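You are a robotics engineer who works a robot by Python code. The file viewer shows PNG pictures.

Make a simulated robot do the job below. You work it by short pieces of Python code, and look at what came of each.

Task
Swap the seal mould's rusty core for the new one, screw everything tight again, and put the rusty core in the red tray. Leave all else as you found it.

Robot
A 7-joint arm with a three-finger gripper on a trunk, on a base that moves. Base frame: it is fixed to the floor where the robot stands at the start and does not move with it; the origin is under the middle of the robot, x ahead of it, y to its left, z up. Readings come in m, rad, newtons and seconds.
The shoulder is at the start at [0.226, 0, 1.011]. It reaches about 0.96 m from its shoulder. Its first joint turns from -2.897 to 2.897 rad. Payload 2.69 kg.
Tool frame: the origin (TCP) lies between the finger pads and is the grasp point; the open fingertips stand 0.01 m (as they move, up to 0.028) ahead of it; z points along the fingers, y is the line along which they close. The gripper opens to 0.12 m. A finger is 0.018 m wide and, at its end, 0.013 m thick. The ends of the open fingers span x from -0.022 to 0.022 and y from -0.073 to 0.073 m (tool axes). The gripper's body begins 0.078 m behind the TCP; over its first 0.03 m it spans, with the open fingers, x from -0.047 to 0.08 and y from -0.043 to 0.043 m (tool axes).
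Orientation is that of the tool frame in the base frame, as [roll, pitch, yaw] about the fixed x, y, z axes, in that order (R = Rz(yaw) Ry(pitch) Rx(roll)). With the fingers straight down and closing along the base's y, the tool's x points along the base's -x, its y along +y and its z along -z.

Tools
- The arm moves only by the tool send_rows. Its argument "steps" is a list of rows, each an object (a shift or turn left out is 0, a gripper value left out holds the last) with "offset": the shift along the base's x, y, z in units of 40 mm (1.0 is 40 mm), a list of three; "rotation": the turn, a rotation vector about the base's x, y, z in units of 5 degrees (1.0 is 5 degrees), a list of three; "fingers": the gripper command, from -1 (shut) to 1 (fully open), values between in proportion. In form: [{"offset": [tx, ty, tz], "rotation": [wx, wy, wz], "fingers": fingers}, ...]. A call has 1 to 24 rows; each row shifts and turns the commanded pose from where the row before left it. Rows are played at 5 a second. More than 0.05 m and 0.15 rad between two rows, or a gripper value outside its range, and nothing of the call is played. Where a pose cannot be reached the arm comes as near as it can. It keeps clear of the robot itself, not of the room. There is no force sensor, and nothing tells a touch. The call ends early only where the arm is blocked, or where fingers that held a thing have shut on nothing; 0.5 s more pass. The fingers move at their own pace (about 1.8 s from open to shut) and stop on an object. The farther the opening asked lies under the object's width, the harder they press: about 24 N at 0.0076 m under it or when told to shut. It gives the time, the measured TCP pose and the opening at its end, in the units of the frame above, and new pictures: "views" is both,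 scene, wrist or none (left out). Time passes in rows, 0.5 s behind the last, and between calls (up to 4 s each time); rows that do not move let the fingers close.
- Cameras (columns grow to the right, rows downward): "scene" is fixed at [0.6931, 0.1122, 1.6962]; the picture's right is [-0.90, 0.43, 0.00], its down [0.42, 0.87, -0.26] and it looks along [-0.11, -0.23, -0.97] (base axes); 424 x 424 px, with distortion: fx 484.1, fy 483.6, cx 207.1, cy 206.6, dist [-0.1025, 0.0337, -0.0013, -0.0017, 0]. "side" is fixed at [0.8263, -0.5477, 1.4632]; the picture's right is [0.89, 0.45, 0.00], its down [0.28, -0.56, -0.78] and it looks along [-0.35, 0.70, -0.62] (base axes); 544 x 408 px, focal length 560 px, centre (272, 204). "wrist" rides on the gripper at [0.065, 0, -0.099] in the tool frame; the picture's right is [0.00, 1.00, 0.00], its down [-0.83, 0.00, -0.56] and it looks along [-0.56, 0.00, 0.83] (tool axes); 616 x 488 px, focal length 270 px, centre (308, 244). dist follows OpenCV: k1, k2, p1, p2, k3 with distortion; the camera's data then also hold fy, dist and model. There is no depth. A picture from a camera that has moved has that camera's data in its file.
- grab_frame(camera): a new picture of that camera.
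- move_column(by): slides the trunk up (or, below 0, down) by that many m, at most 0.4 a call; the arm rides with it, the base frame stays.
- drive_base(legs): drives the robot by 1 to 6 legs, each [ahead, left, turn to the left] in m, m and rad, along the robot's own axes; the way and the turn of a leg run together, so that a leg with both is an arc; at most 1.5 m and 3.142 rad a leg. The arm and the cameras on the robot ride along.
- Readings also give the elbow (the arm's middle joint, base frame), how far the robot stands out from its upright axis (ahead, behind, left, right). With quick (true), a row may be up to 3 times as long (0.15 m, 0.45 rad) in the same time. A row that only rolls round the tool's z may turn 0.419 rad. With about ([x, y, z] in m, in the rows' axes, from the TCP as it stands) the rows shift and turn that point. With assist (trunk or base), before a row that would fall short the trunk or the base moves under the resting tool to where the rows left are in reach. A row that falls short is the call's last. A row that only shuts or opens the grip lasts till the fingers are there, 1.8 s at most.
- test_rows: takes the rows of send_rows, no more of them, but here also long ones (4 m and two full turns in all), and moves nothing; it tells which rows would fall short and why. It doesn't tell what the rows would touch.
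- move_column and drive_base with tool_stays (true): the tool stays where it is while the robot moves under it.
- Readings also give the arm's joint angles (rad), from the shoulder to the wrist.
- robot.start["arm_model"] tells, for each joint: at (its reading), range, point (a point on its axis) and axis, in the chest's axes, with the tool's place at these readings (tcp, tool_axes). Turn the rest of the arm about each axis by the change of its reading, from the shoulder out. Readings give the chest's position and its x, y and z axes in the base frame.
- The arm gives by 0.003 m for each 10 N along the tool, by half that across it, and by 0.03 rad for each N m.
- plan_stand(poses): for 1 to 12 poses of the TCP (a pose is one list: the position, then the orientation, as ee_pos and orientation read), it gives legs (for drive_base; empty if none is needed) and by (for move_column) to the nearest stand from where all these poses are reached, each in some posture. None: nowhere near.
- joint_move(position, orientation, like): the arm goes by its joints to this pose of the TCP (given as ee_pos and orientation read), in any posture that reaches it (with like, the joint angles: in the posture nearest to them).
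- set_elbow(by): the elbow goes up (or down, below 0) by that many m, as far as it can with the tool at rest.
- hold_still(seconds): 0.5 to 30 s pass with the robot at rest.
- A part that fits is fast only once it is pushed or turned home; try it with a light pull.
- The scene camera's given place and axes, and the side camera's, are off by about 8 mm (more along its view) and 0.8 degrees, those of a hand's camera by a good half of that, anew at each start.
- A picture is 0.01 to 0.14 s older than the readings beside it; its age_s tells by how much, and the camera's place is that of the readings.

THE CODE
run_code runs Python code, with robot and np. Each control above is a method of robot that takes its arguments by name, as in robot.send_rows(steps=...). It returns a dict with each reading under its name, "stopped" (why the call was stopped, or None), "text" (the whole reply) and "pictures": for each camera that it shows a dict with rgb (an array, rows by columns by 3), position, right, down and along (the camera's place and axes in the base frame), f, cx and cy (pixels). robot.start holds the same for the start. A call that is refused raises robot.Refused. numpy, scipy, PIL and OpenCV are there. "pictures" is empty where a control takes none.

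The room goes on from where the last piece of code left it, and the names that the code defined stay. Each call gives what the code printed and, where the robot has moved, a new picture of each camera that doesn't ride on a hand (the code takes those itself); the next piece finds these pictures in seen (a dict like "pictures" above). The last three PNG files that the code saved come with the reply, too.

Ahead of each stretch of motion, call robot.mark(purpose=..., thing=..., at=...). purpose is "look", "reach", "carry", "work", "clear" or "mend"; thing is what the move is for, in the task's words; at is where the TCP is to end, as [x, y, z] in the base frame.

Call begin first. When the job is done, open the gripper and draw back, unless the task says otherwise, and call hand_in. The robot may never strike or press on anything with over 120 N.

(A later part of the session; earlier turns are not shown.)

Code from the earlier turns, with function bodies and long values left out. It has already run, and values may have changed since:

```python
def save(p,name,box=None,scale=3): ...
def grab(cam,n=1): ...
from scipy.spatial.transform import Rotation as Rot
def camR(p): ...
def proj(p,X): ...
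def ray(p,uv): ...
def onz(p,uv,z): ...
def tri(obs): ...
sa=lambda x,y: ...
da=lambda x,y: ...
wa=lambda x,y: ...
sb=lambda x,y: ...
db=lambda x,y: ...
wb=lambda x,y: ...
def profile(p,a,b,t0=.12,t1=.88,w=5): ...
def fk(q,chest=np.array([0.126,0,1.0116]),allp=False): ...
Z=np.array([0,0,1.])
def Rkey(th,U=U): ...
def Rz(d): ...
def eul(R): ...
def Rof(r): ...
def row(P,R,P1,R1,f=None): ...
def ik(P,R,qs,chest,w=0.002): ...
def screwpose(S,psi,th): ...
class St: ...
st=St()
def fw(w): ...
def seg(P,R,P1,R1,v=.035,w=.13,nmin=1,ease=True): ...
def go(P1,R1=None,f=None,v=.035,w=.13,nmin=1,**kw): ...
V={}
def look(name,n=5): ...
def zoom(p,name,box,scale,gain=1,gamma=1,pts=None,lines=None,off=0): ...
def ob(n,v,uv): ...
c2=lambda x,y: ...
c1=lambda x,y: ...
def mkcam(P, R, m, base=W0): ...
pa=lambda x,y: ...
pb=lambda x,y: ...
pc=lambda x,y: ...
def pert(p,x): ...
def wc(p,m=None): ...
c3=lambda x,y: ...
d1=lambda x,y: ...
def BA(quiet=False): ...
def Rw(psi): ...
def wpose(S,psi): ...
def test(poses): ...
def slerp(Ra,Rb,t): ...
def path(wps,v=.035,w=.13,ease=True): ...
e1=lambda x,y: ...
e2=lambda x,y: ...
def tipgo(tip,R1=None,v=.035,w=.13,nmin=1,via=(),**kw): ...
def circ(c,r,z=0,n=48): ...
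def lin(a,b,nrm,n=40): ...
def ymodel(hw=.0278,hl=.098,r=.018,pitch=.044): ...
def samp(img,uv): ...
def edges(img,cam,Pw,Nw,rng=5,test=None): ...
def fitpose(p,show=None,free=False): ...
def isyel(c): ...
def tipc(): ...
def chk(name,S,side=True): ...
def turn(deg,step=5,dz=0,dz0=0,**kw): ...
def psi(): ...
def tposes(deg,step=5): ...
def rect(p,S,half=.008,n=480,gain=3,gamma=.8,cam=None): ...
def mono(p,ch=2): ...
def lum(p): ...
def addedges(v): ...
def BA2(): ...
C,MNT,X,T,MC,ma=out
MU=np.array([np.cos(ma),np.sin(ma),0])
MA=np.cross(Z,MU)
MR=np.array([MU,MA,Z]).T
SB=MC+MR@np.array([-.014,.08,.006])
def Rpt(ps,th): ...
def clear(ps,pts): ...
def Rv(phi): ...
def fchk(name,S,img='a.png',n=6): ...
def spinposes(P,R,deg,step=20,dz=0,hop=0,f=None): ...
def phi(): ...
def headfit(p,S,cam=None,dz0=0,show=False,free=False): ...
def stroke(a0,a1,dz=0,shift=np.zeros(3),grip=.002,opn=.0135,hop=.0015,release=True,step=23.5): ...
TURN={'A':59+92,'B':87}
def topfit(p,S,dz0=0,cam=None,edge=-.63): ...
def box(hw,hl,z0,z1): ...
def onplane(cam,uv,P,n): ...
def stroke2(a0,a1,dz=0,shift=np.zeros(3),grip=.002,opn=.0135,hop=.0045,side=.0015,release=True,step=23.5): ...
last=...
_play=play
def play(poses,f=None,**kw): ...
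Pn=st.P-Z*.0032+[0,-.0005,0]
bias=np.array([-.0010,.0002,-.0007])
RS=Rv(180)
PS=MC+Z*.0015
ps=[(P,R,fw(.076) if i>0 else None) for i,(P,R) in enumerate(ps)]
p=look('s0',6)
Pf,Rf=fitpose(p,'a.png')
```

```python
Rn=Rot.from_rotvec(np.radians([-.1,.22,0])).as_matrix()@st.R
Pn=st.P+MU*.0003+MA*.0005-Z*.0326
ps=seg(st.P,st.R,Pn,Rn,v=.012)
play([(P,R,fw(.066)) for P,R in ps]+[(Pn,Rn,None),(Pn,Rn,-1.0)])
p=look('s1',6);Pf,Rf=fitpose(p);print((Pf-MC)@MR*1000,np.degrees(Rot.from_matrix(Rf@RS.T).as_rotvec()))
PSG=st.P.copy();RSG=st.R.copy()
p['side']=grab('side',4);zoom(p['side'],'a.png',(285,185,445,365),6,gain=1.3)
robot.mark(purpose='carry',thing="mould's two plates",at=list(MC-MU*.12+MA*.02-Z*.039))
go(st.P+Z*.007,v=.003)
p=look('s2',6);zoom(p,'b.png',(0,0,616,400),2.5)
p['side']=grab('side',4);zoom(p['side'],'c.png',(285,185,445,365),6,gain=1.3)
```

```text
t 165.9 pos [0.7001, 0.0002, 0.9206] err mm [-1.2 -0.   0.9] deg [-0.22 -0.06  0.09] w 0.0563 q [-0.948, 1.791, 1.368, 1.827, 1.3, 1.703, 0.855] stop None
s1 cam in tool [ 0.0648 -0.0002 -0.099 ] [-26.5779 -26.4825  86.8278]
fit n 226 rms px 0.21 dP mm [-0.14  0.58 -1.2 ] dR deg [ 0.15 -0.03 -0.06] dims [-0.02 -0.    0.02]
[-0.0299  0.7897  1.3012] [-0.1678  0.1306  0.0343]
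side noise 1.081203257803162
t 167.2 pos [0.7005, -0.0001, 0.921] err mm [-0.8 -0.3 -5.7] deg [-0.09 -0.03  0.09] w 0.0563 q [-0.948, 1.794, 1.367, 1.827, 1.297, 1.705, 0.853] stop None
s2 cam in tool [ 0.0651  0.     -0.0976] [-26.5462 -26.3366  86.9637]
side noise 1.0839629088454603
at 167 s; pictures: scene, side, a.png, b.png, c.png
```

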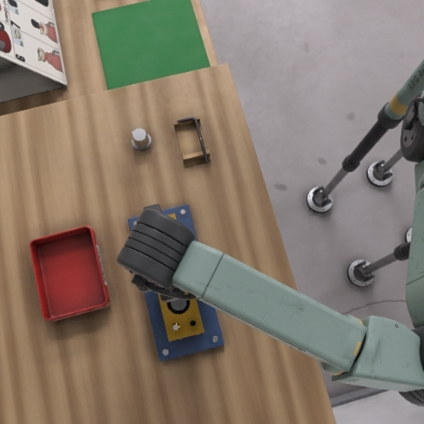

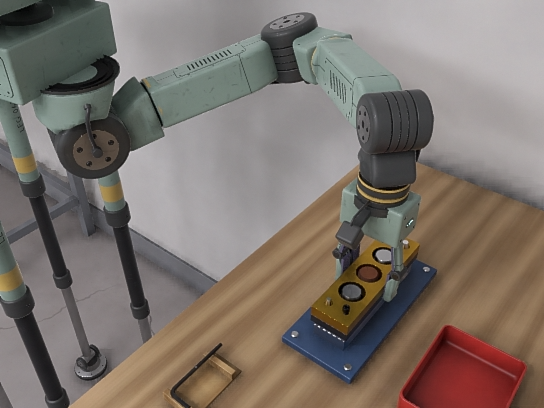

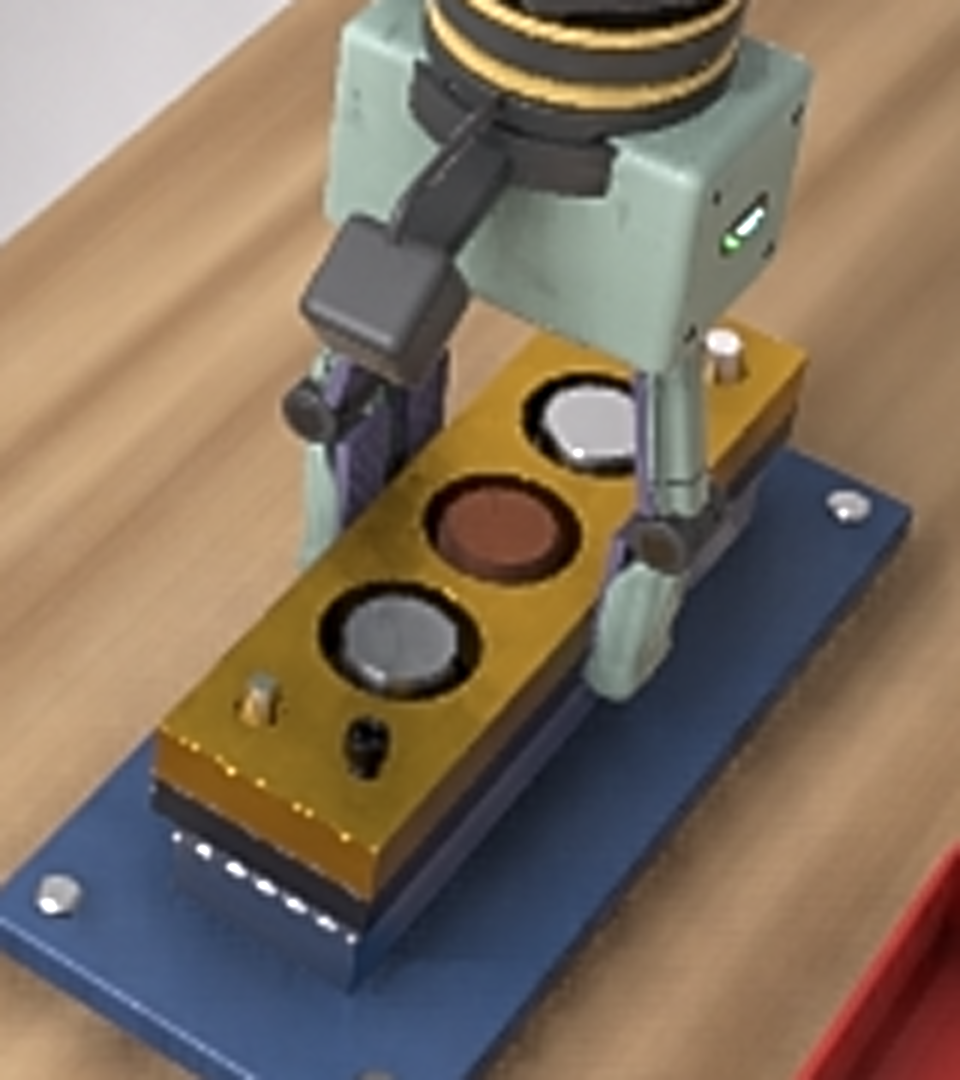

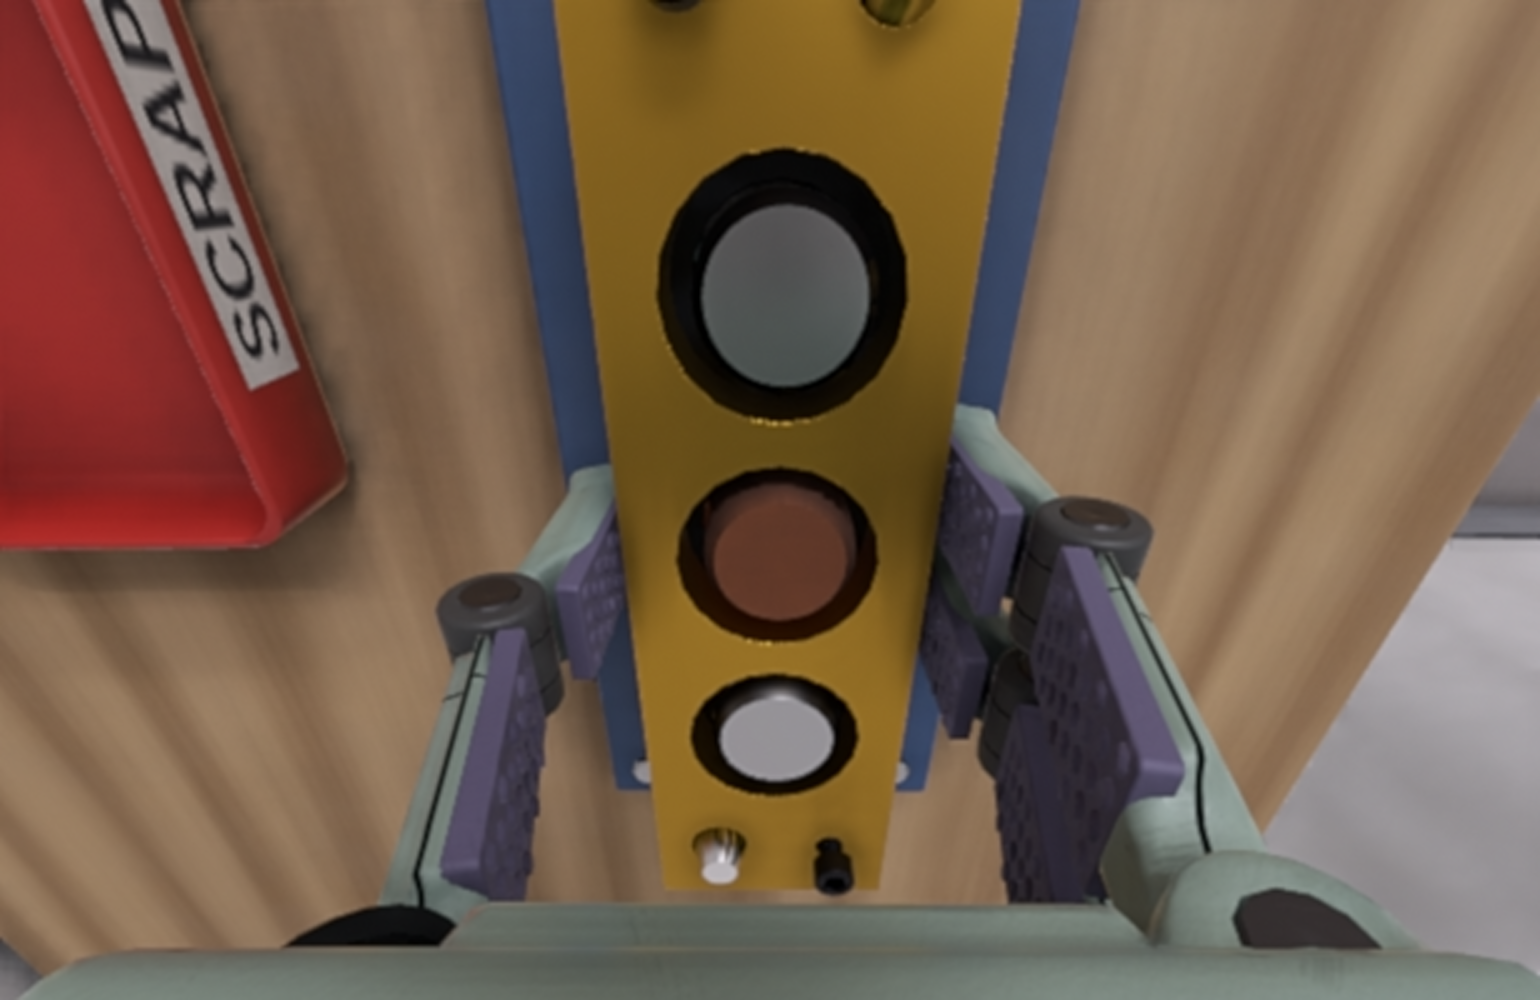

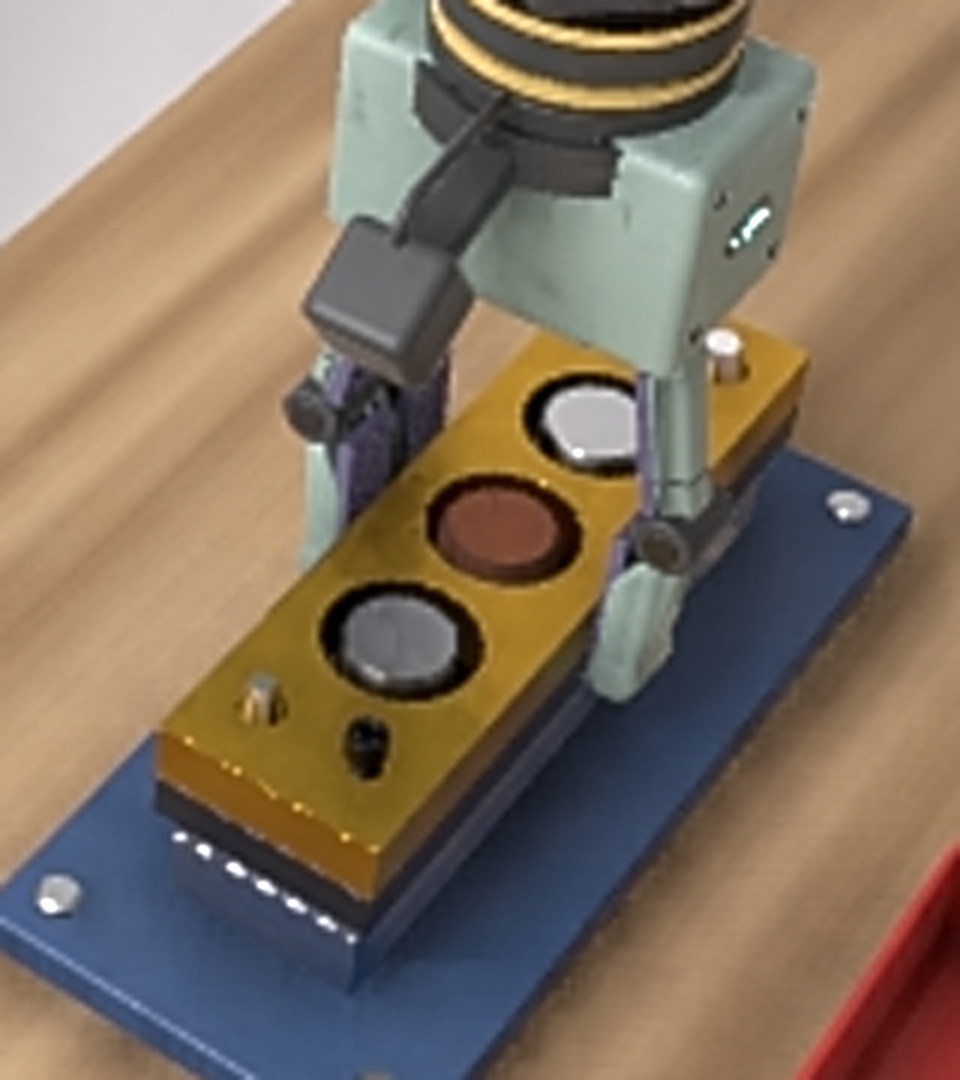

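```python
a=V['s1']['side']['flt'];b=V['s2']['side']['flt']
zoom({'flt':128+3*(b-a)},'a.png',(285,185,445,365),6)
a=V['s1']['flt'];b=V['s2']['flt']
zoom({'flt':128+3*(b-a)},'b.png',(100,0,516,400),3)
```

```text
at 167 s; pictures: a.png, b.png
```

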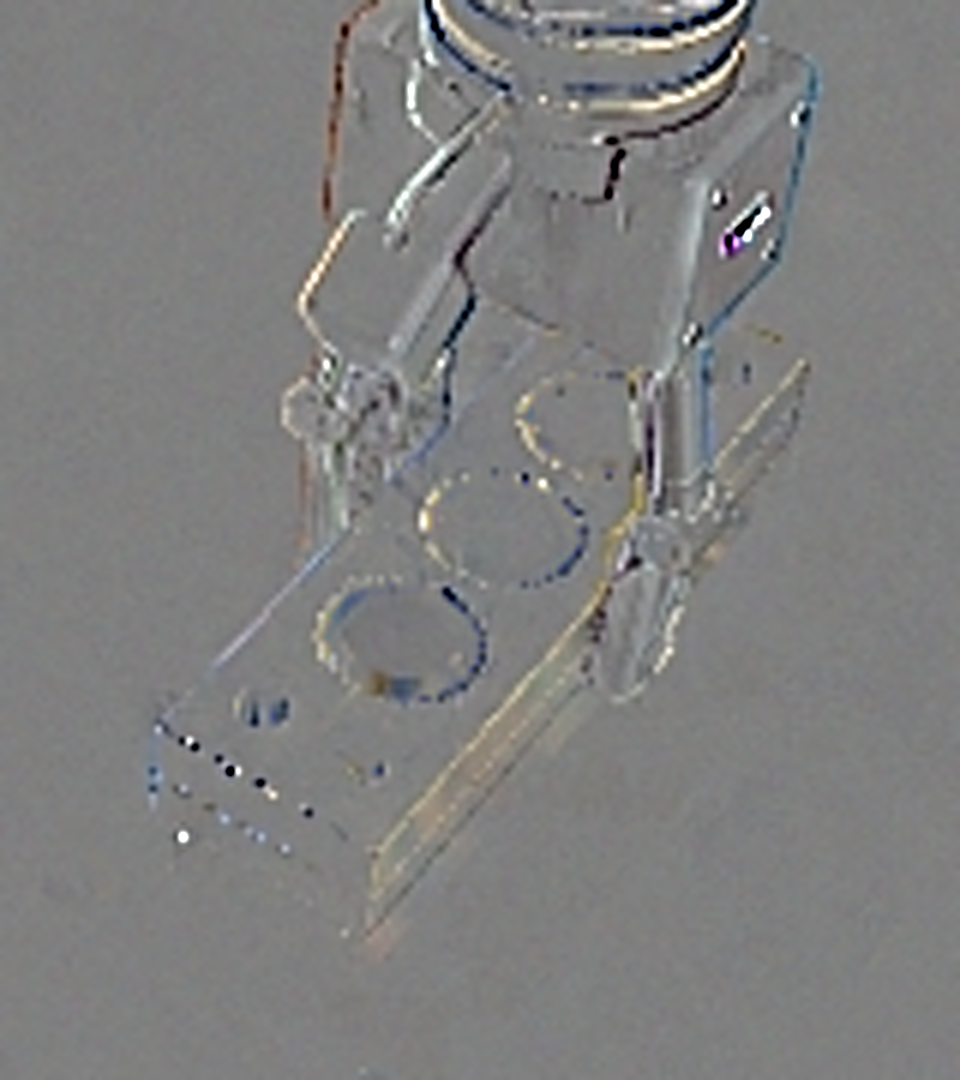

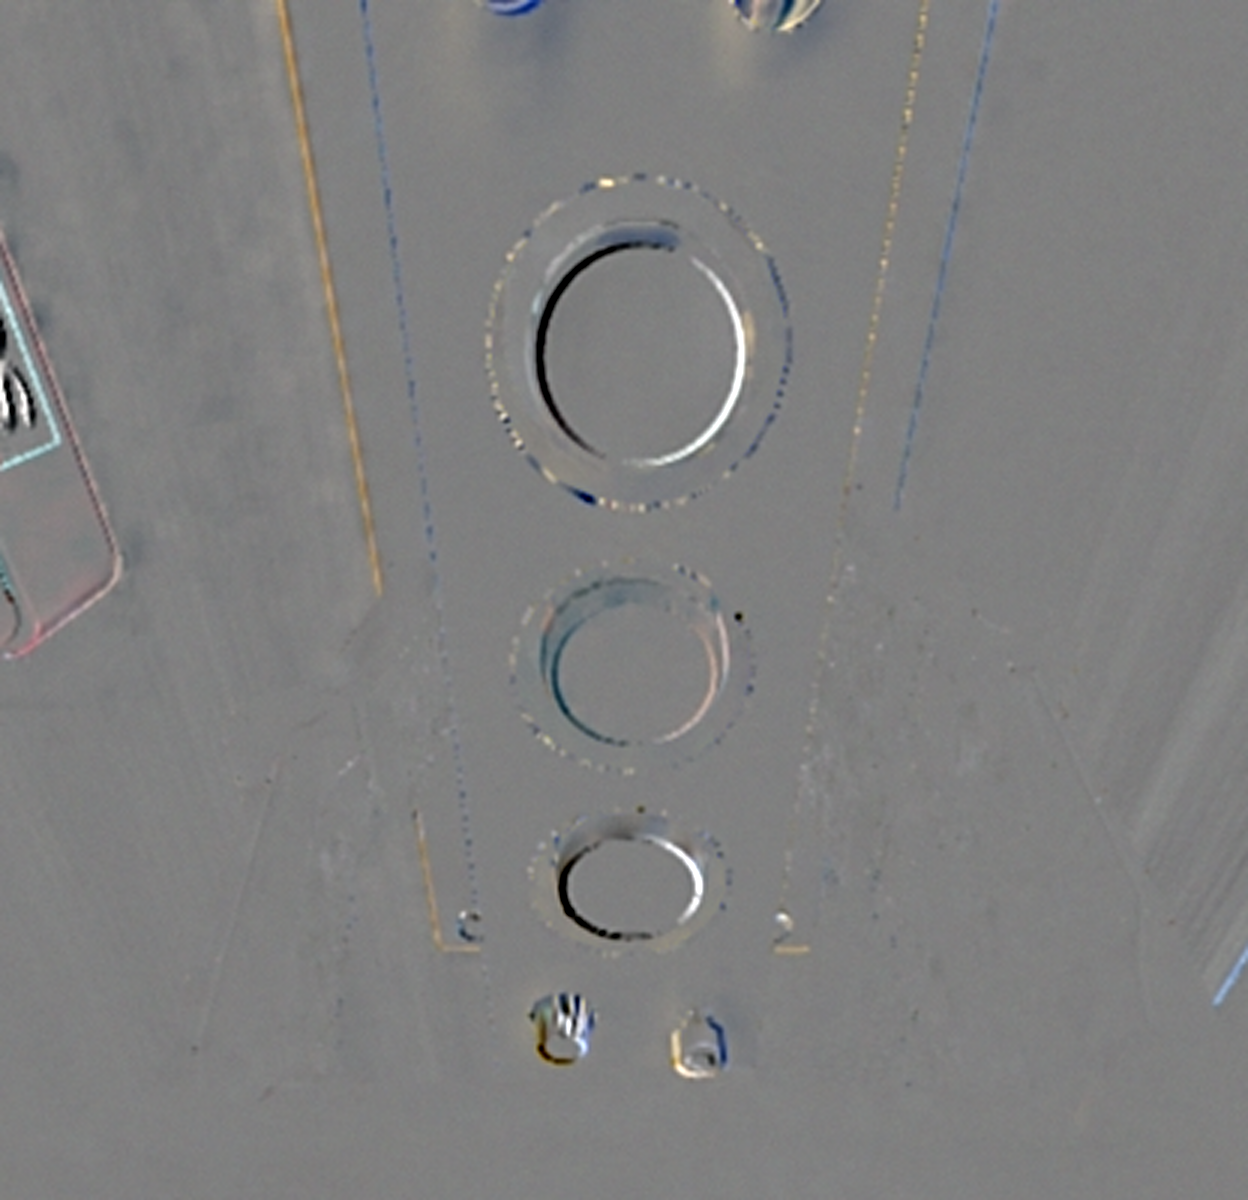

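```python
go(st.P+Z*.006-MU*.0005,v=.003)
p=look('s3',6);zoom(p,'b.png',(0,0,616,400),2.5)
p['side']=grab('side',4);zoom(p['side'],'c.png',(285,185,445,365),6,gain=1.3)
```

```text
t 168.2 pos [0.7014, 0.0003, 0.9278] err mm [ 0.6 -0.  -4.9] deg [-0.24 -0.18  0.09] w 0.0563 q [-0.948, 1.801, 1.356, 1.822, 1.288, 1.712, 0.857] stop None
s3 cam in tool [ 0.0655  0.0011 -0.0987] [-26.6414 -26.3967  86.8972]
side noise 1.0826821799851962
at 168 s; pictures: scene, side, b.png, c.png
```

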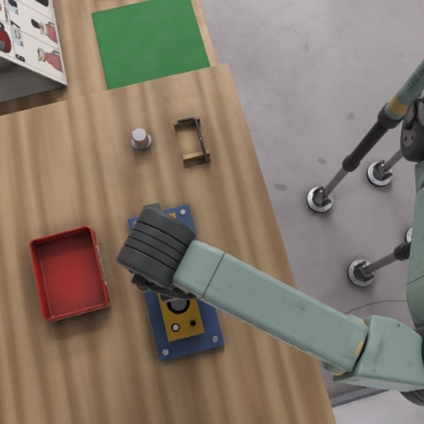

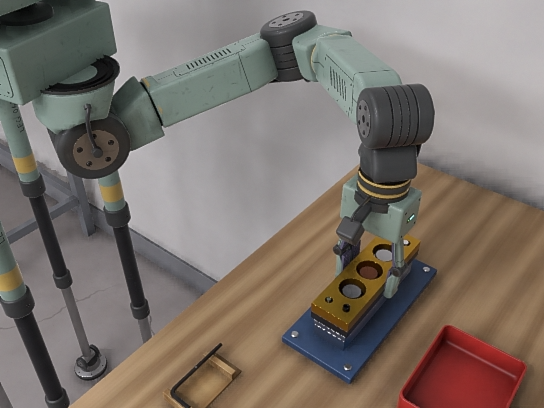

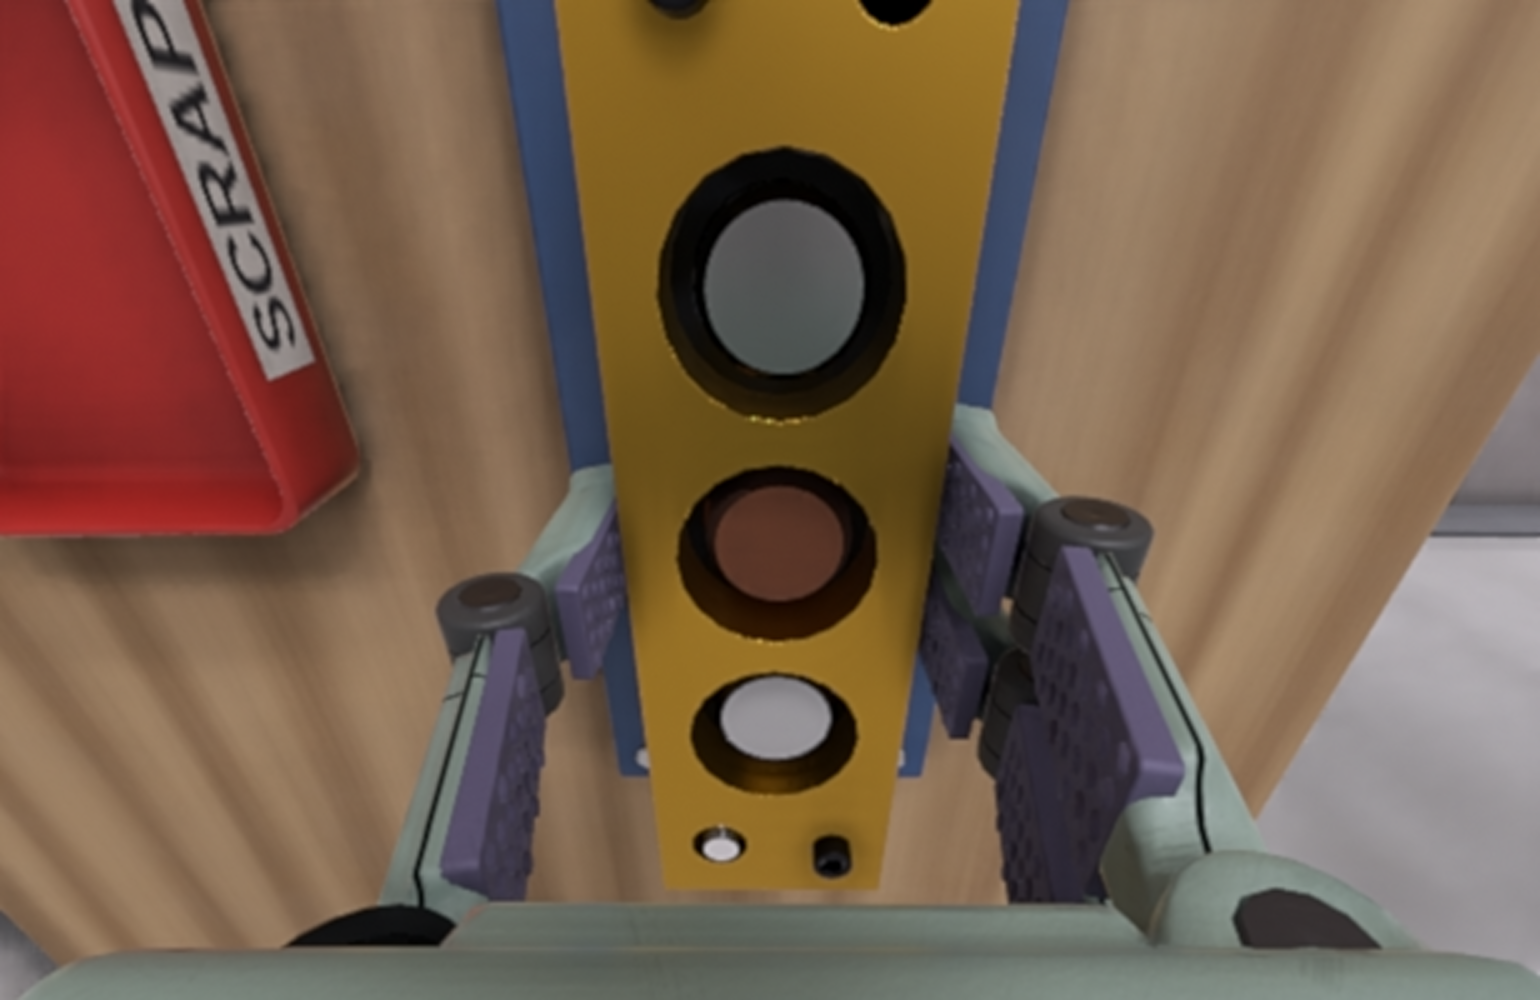

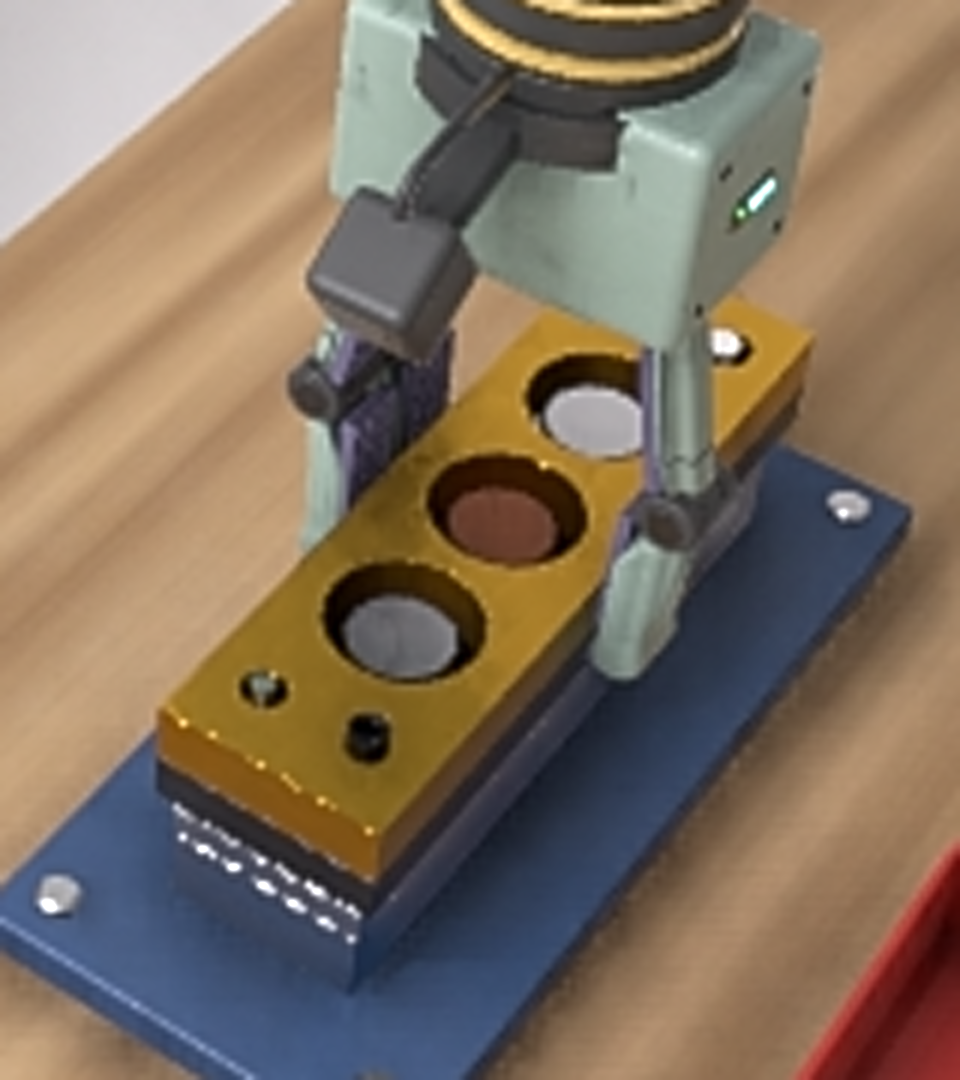

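```python
P_=st.P-MU*.0006
play(path([(P_+Z*.003,st.R),(P_+Z*.043,st.R)],v=.007))
p=look('s4',6);zoom(p,'b.png',(0,0,616,400),2.5)
p['side']=grab('side',4);zoom(p['side'],'c.png',(285,185,445,365),6,gain=1.3)
zoom({'flt':128+3*(V['s4']['flt']-V['s3']['flt'])},'a.png',(100,0,516,400),2.5)
```

```text
t 170.7 pos [0.6995, 0.0002, 0.9753] err mm [-0.7 -0.2 -0.4] deg [-0.11 -0.08  0.09] w 0.0563 q [-0.935, 1.862, 1.288, 1.761, 1.22, 1.778, 0.871] stop None
s4 cam in tool [ 0.0648  0.0012 -0.0993] [-26.4679 -26.3528  86.8271]
side noise 1.0815018364904923
at 171 s; pictures: scene, side, b.png, c.png, a.png
```

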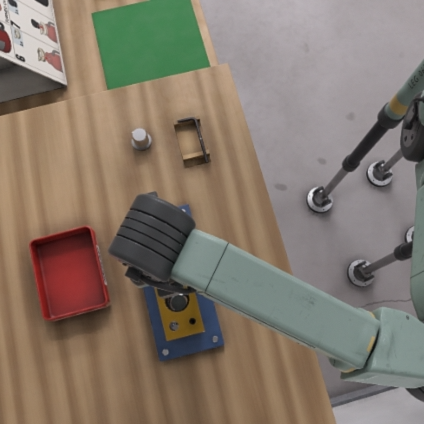

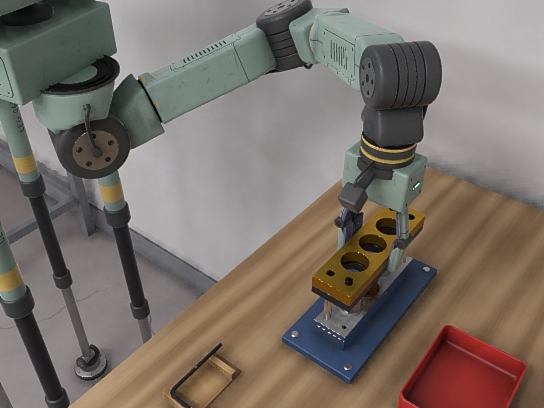

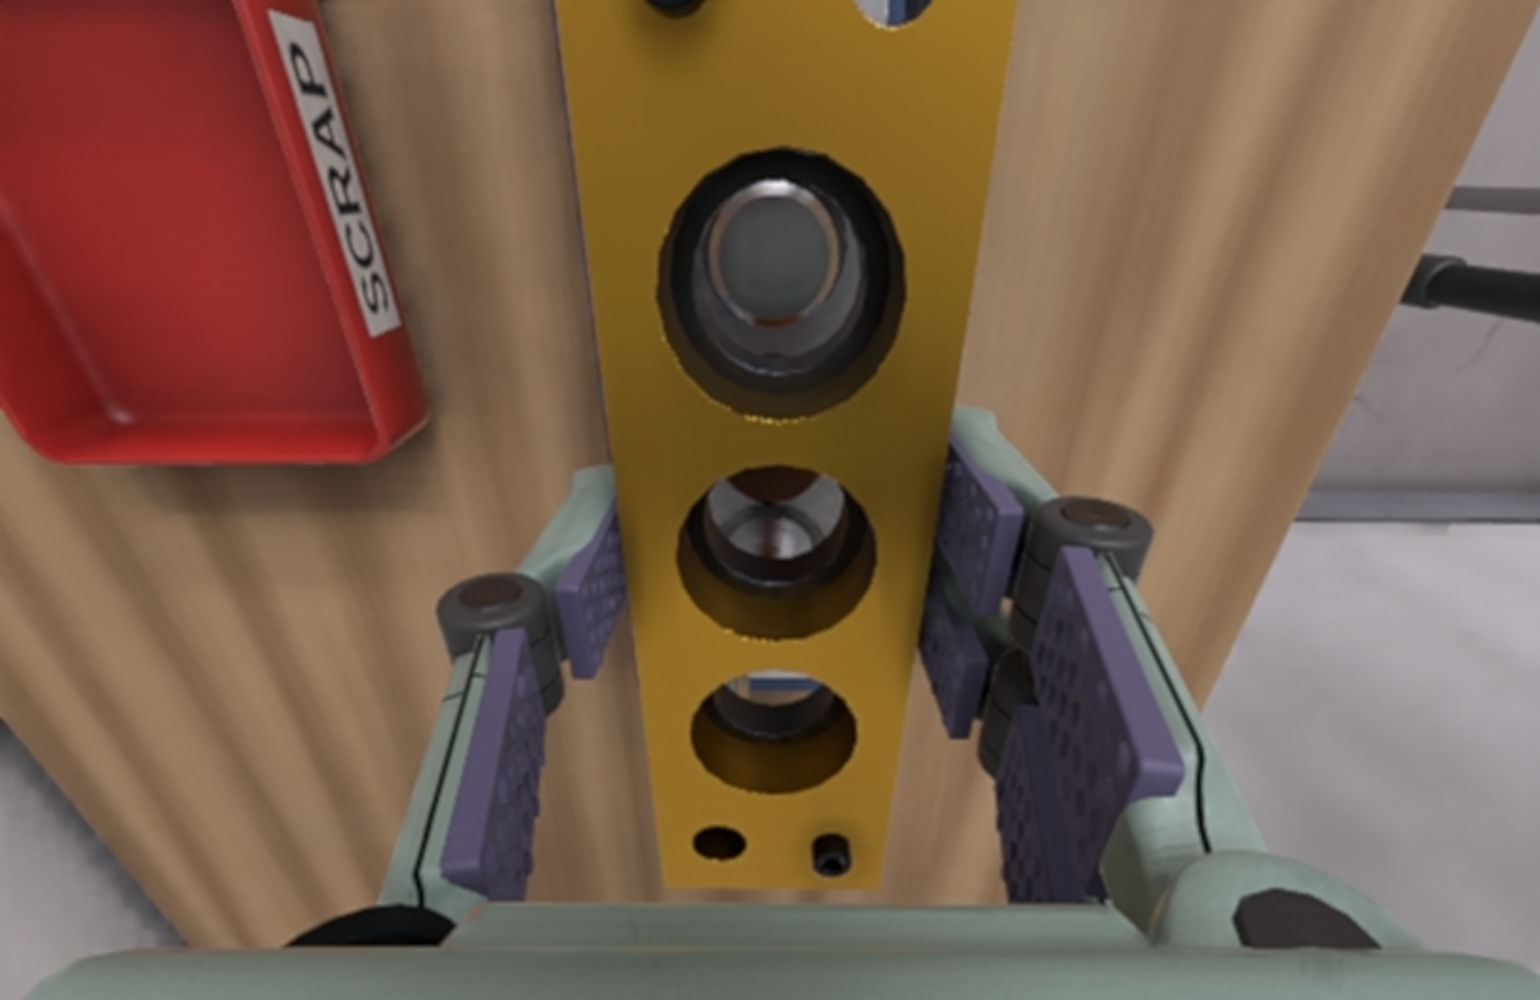

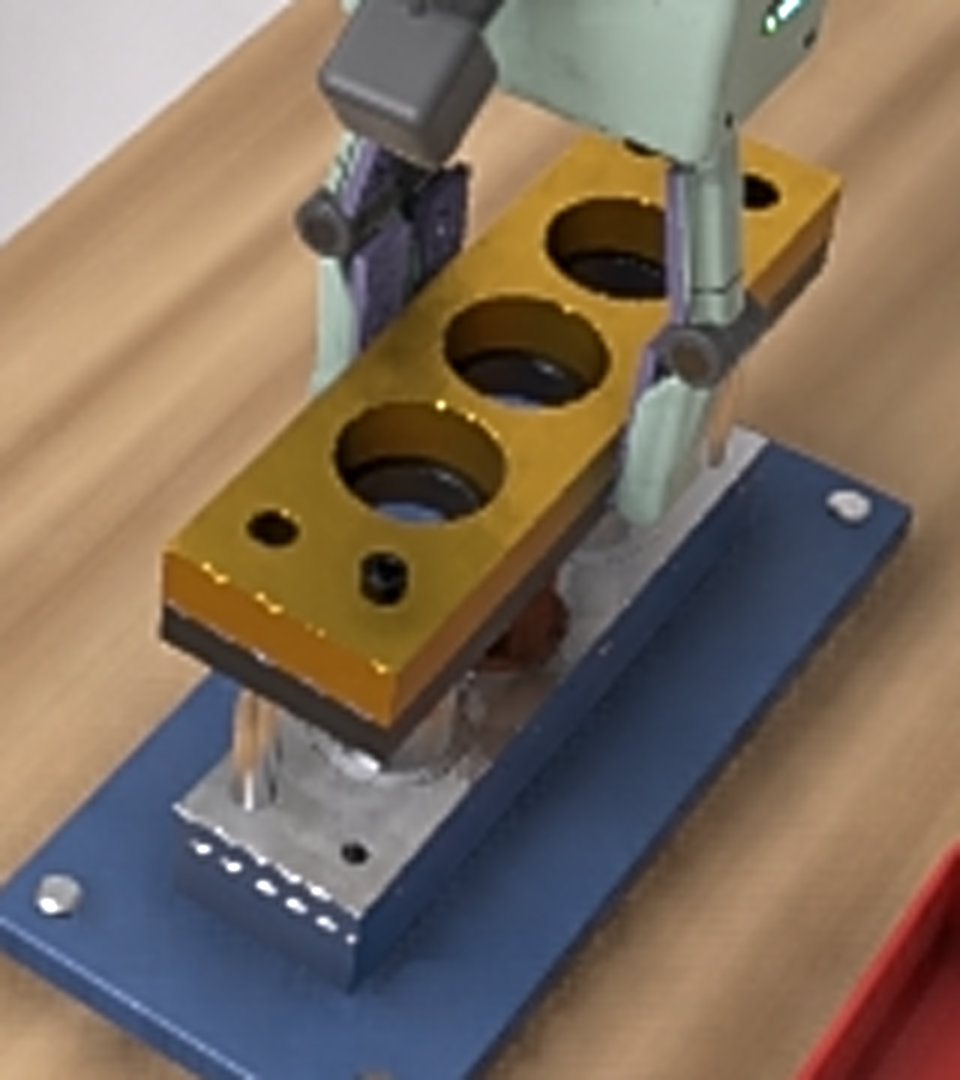

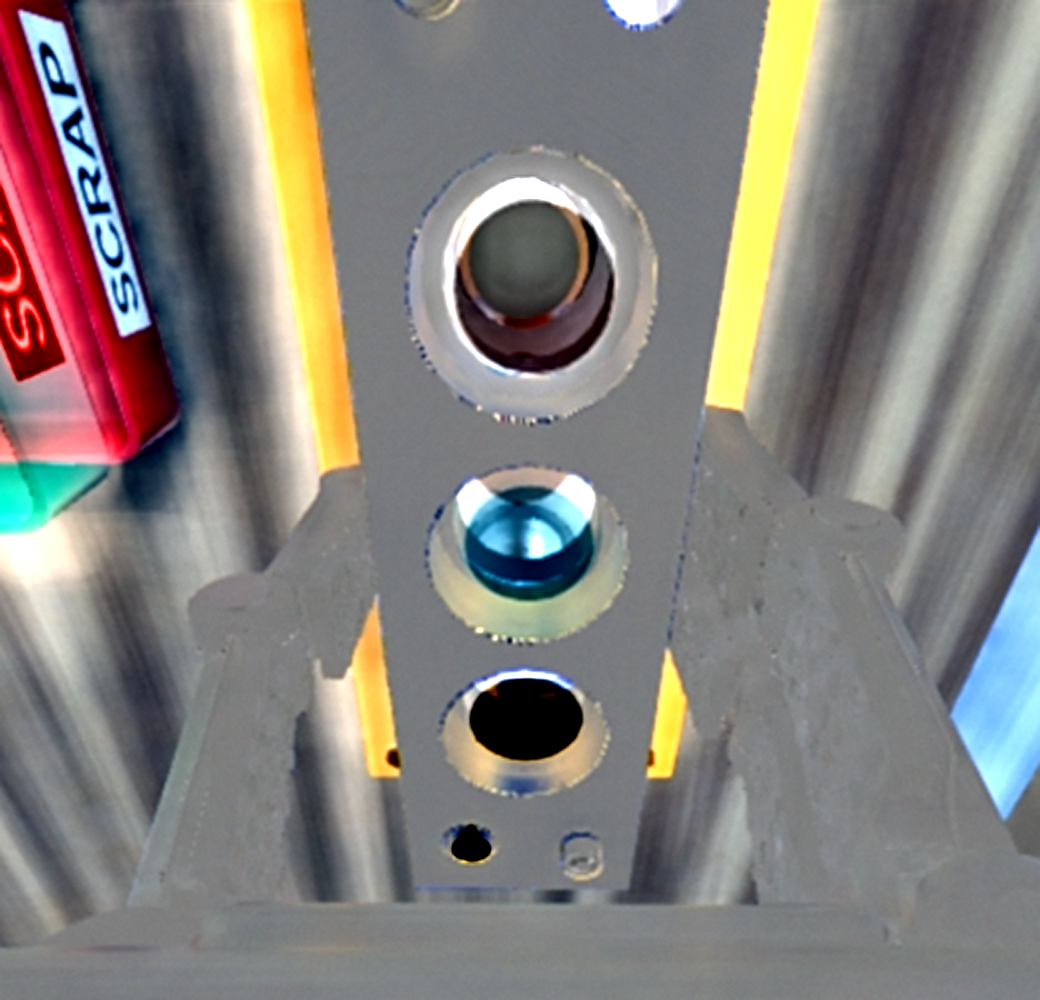

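```python
PHOV=st.P.copy()
PT=PSG-MU*.120+MA*.02-Z*.0404
robot.mark(purpose='carry',thing="mould's two plates",at=list(PT))
ps=path([(st.P-MU*.07+MA*.012,st.R),(PT+Z*.075+MU*.012,st.R),(PT+Z*.045,st.R),(PT+Z*.010,st.R)],v=.02)
ps+=[(PT+Z*d,st.R) for d in(.006,.003,.001,-.0015)]
play(ps)
p=look('s5',6);zoom(p,'b.png',(0,0,616,400),2.5)
p['side']=grab('side',6);zoom(p['side'],'c.png',(215,185,445,385),6,gain=1.3)
```

```text
t 174.0 pos [0.5854, 0.0445, 0.8806] err mm [-2.5  0.2  2.8] deg [-0.49 -0.25 -0.02] w 0.0563 q [-1.281, 1.761, 1.347, 2.241, 1.281, 1.616, 0.787] stop None
s5 cam in tool [ 0.0641 -0.0004 -0.0989] [-26.5677 -26.4562  86.8422]
side noise 1.0805527965126052
at 174 s; pictures: scene, side, b.png, c.png
```

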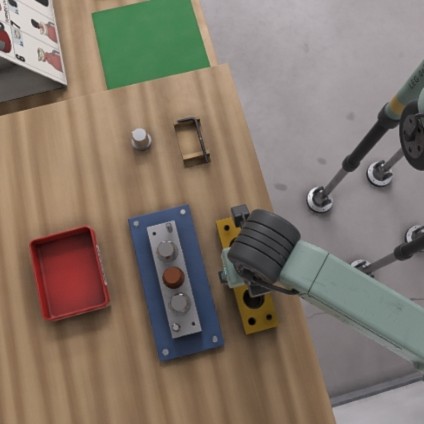

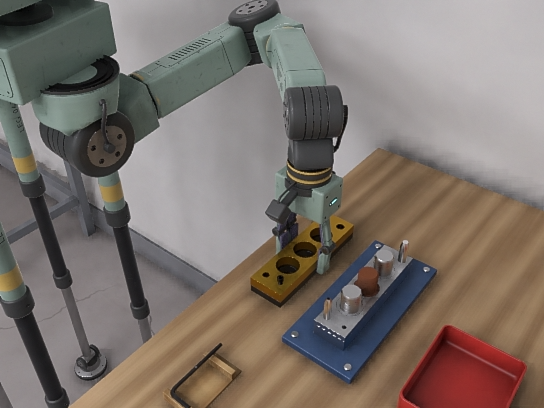

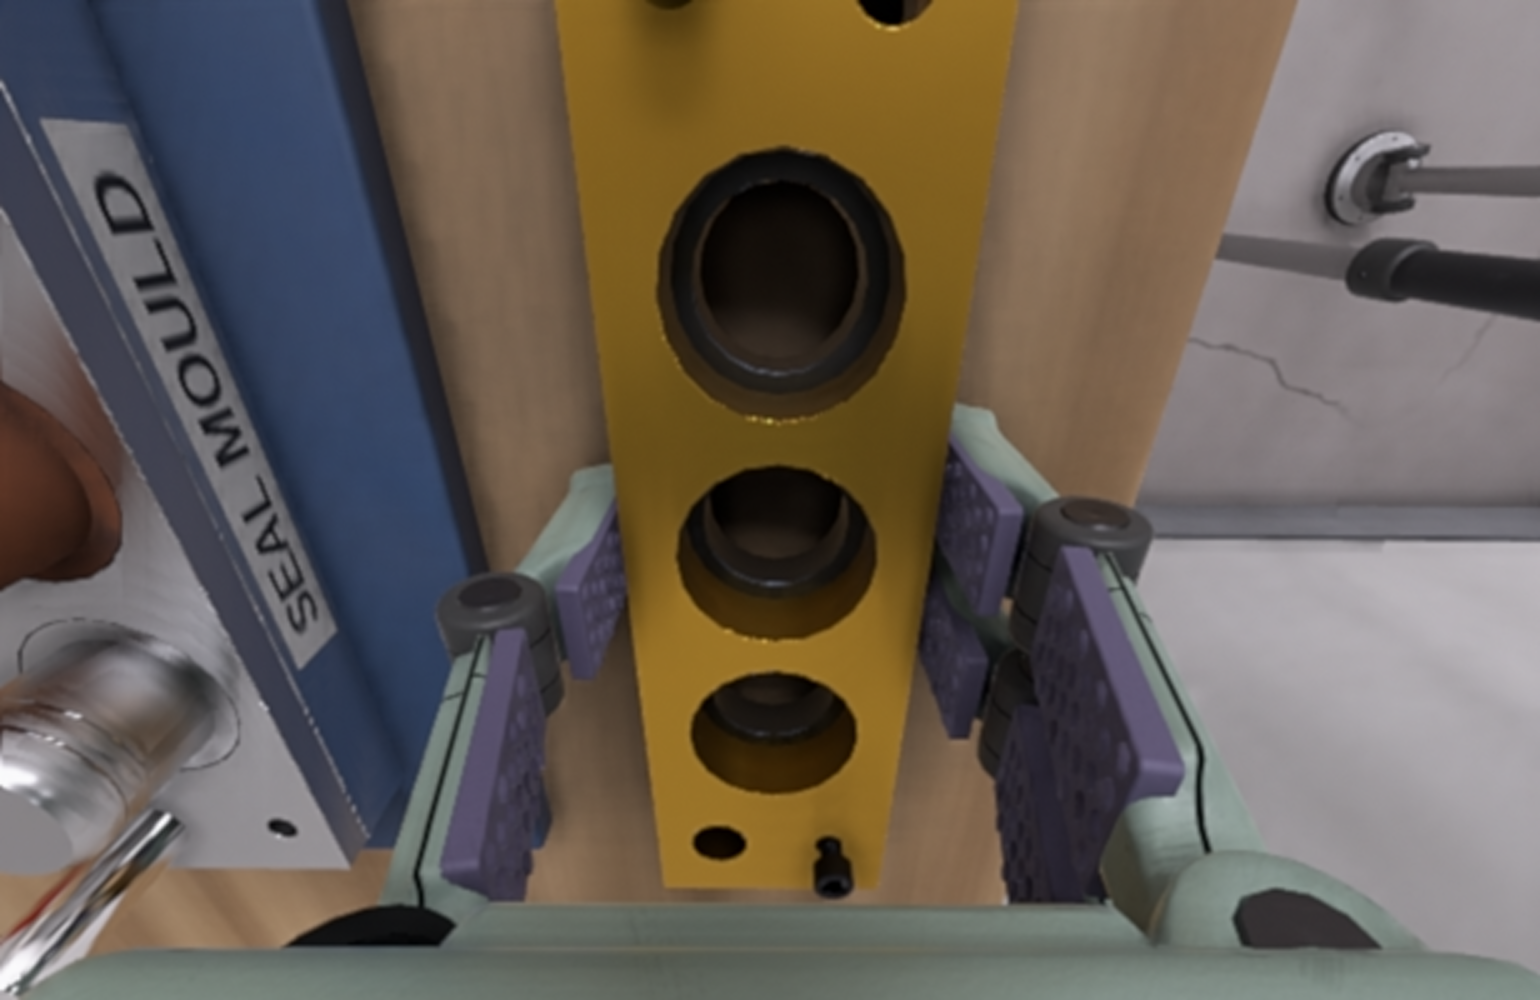

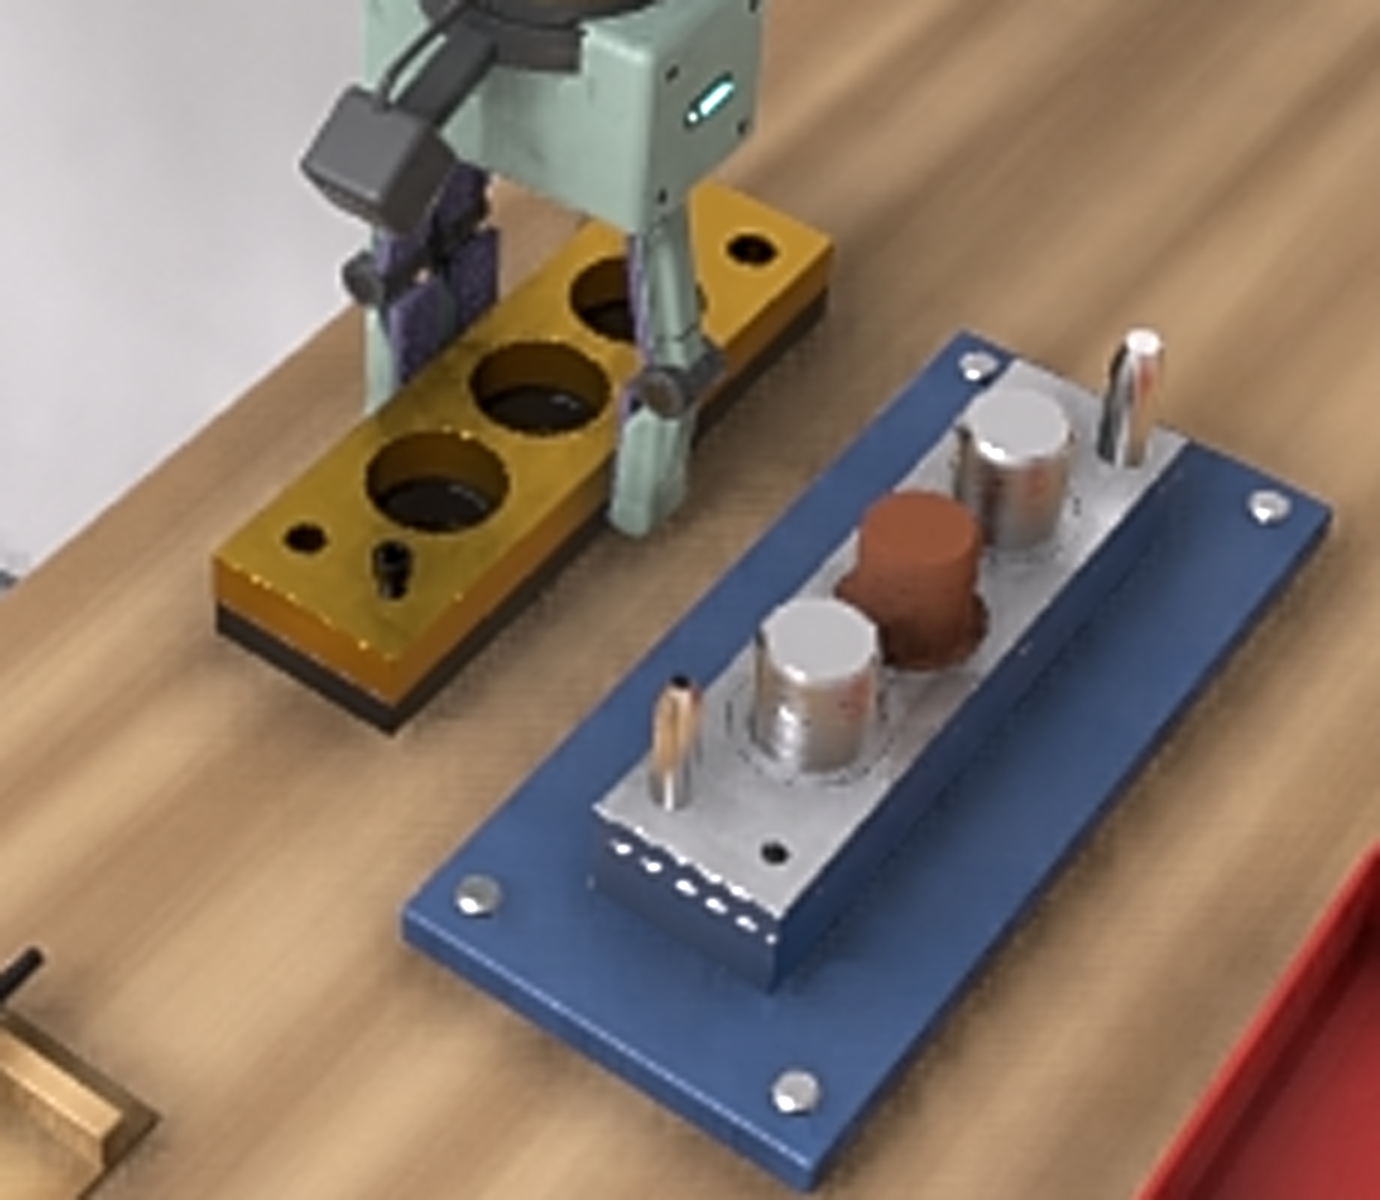

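```python
robot.mark(purpose='clear',thing="mould's two plates",at=list(st.P+Z*.05))
PTD=st.P.copy()
play([(st.P,st.R,fw(.070))])
p=look('s6',6)
PC=MC+Z*.0114
robot.mark(purpose='reach',thing='rusty core',at=list(PC))
cb=PSG-(MC+MA*.0008+Z*.0013)   # command minus actual, as found at the plates' grasp
ps=path([(st.P+Z*.04,st.R),(st.P+Z*.075+MU*.025,st.R),(PC+cb+Z*.038-MU*.025,st.R),(PC+cb+Z*.026,st.R)],v=.03)
play([(P,R,fw(.046) if i>2 else None) for i,(P,R) in enumerate(ps)])
p=look('c0',8);cam=wc(p)
L=[proj(cam,MC+l@MR.T) for l in [circ((0,k*.044),.0125,.0014)[0] for k in(-1,0,1)]+[circ((0,k*.044),.019,-.027)[0] for k in(-1,0,1)]+box(.024,.092,-.027,-.027)[:1]+box(.0545,.1245,-.0576,-.0576)[:1]]
zoom(p,'a.png',(0,0,616,400),2.5)
zoom(p,'b.png',(190,0,430,330),4.5,lines=L)
```

```text
t 175.6 pos [0.5863, 0.0453, 0.8775] err mm [-1.6  1.  -0.3] deg [-0.15 -0.02 -0.08] w 0.0696 q [-1.274, 1.761, 1.356, 2.236, 1.285, 1.616, 0.787] stop None
s6 cam in tool [ 0.0661 -0.     -0.1007] [-26.5069 -26.2914  86.7046]
t 177.7 pos [0.6988, -0.0009, 0.9555] err mm [-2.3 -0.3 -0.3] deg [-0.15 -0.02  0.04] w 0.0454 q [-0.948, 1.878, 1.346, 1.782, 1.213, 1.714, 0.88] stop None
c0 cam in tool [ 0.0646 -0.     -0.1006] [-26.5715 -26.3761  86.8336]
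at 178 s; pictures: scene, side, a.png, b.png
```

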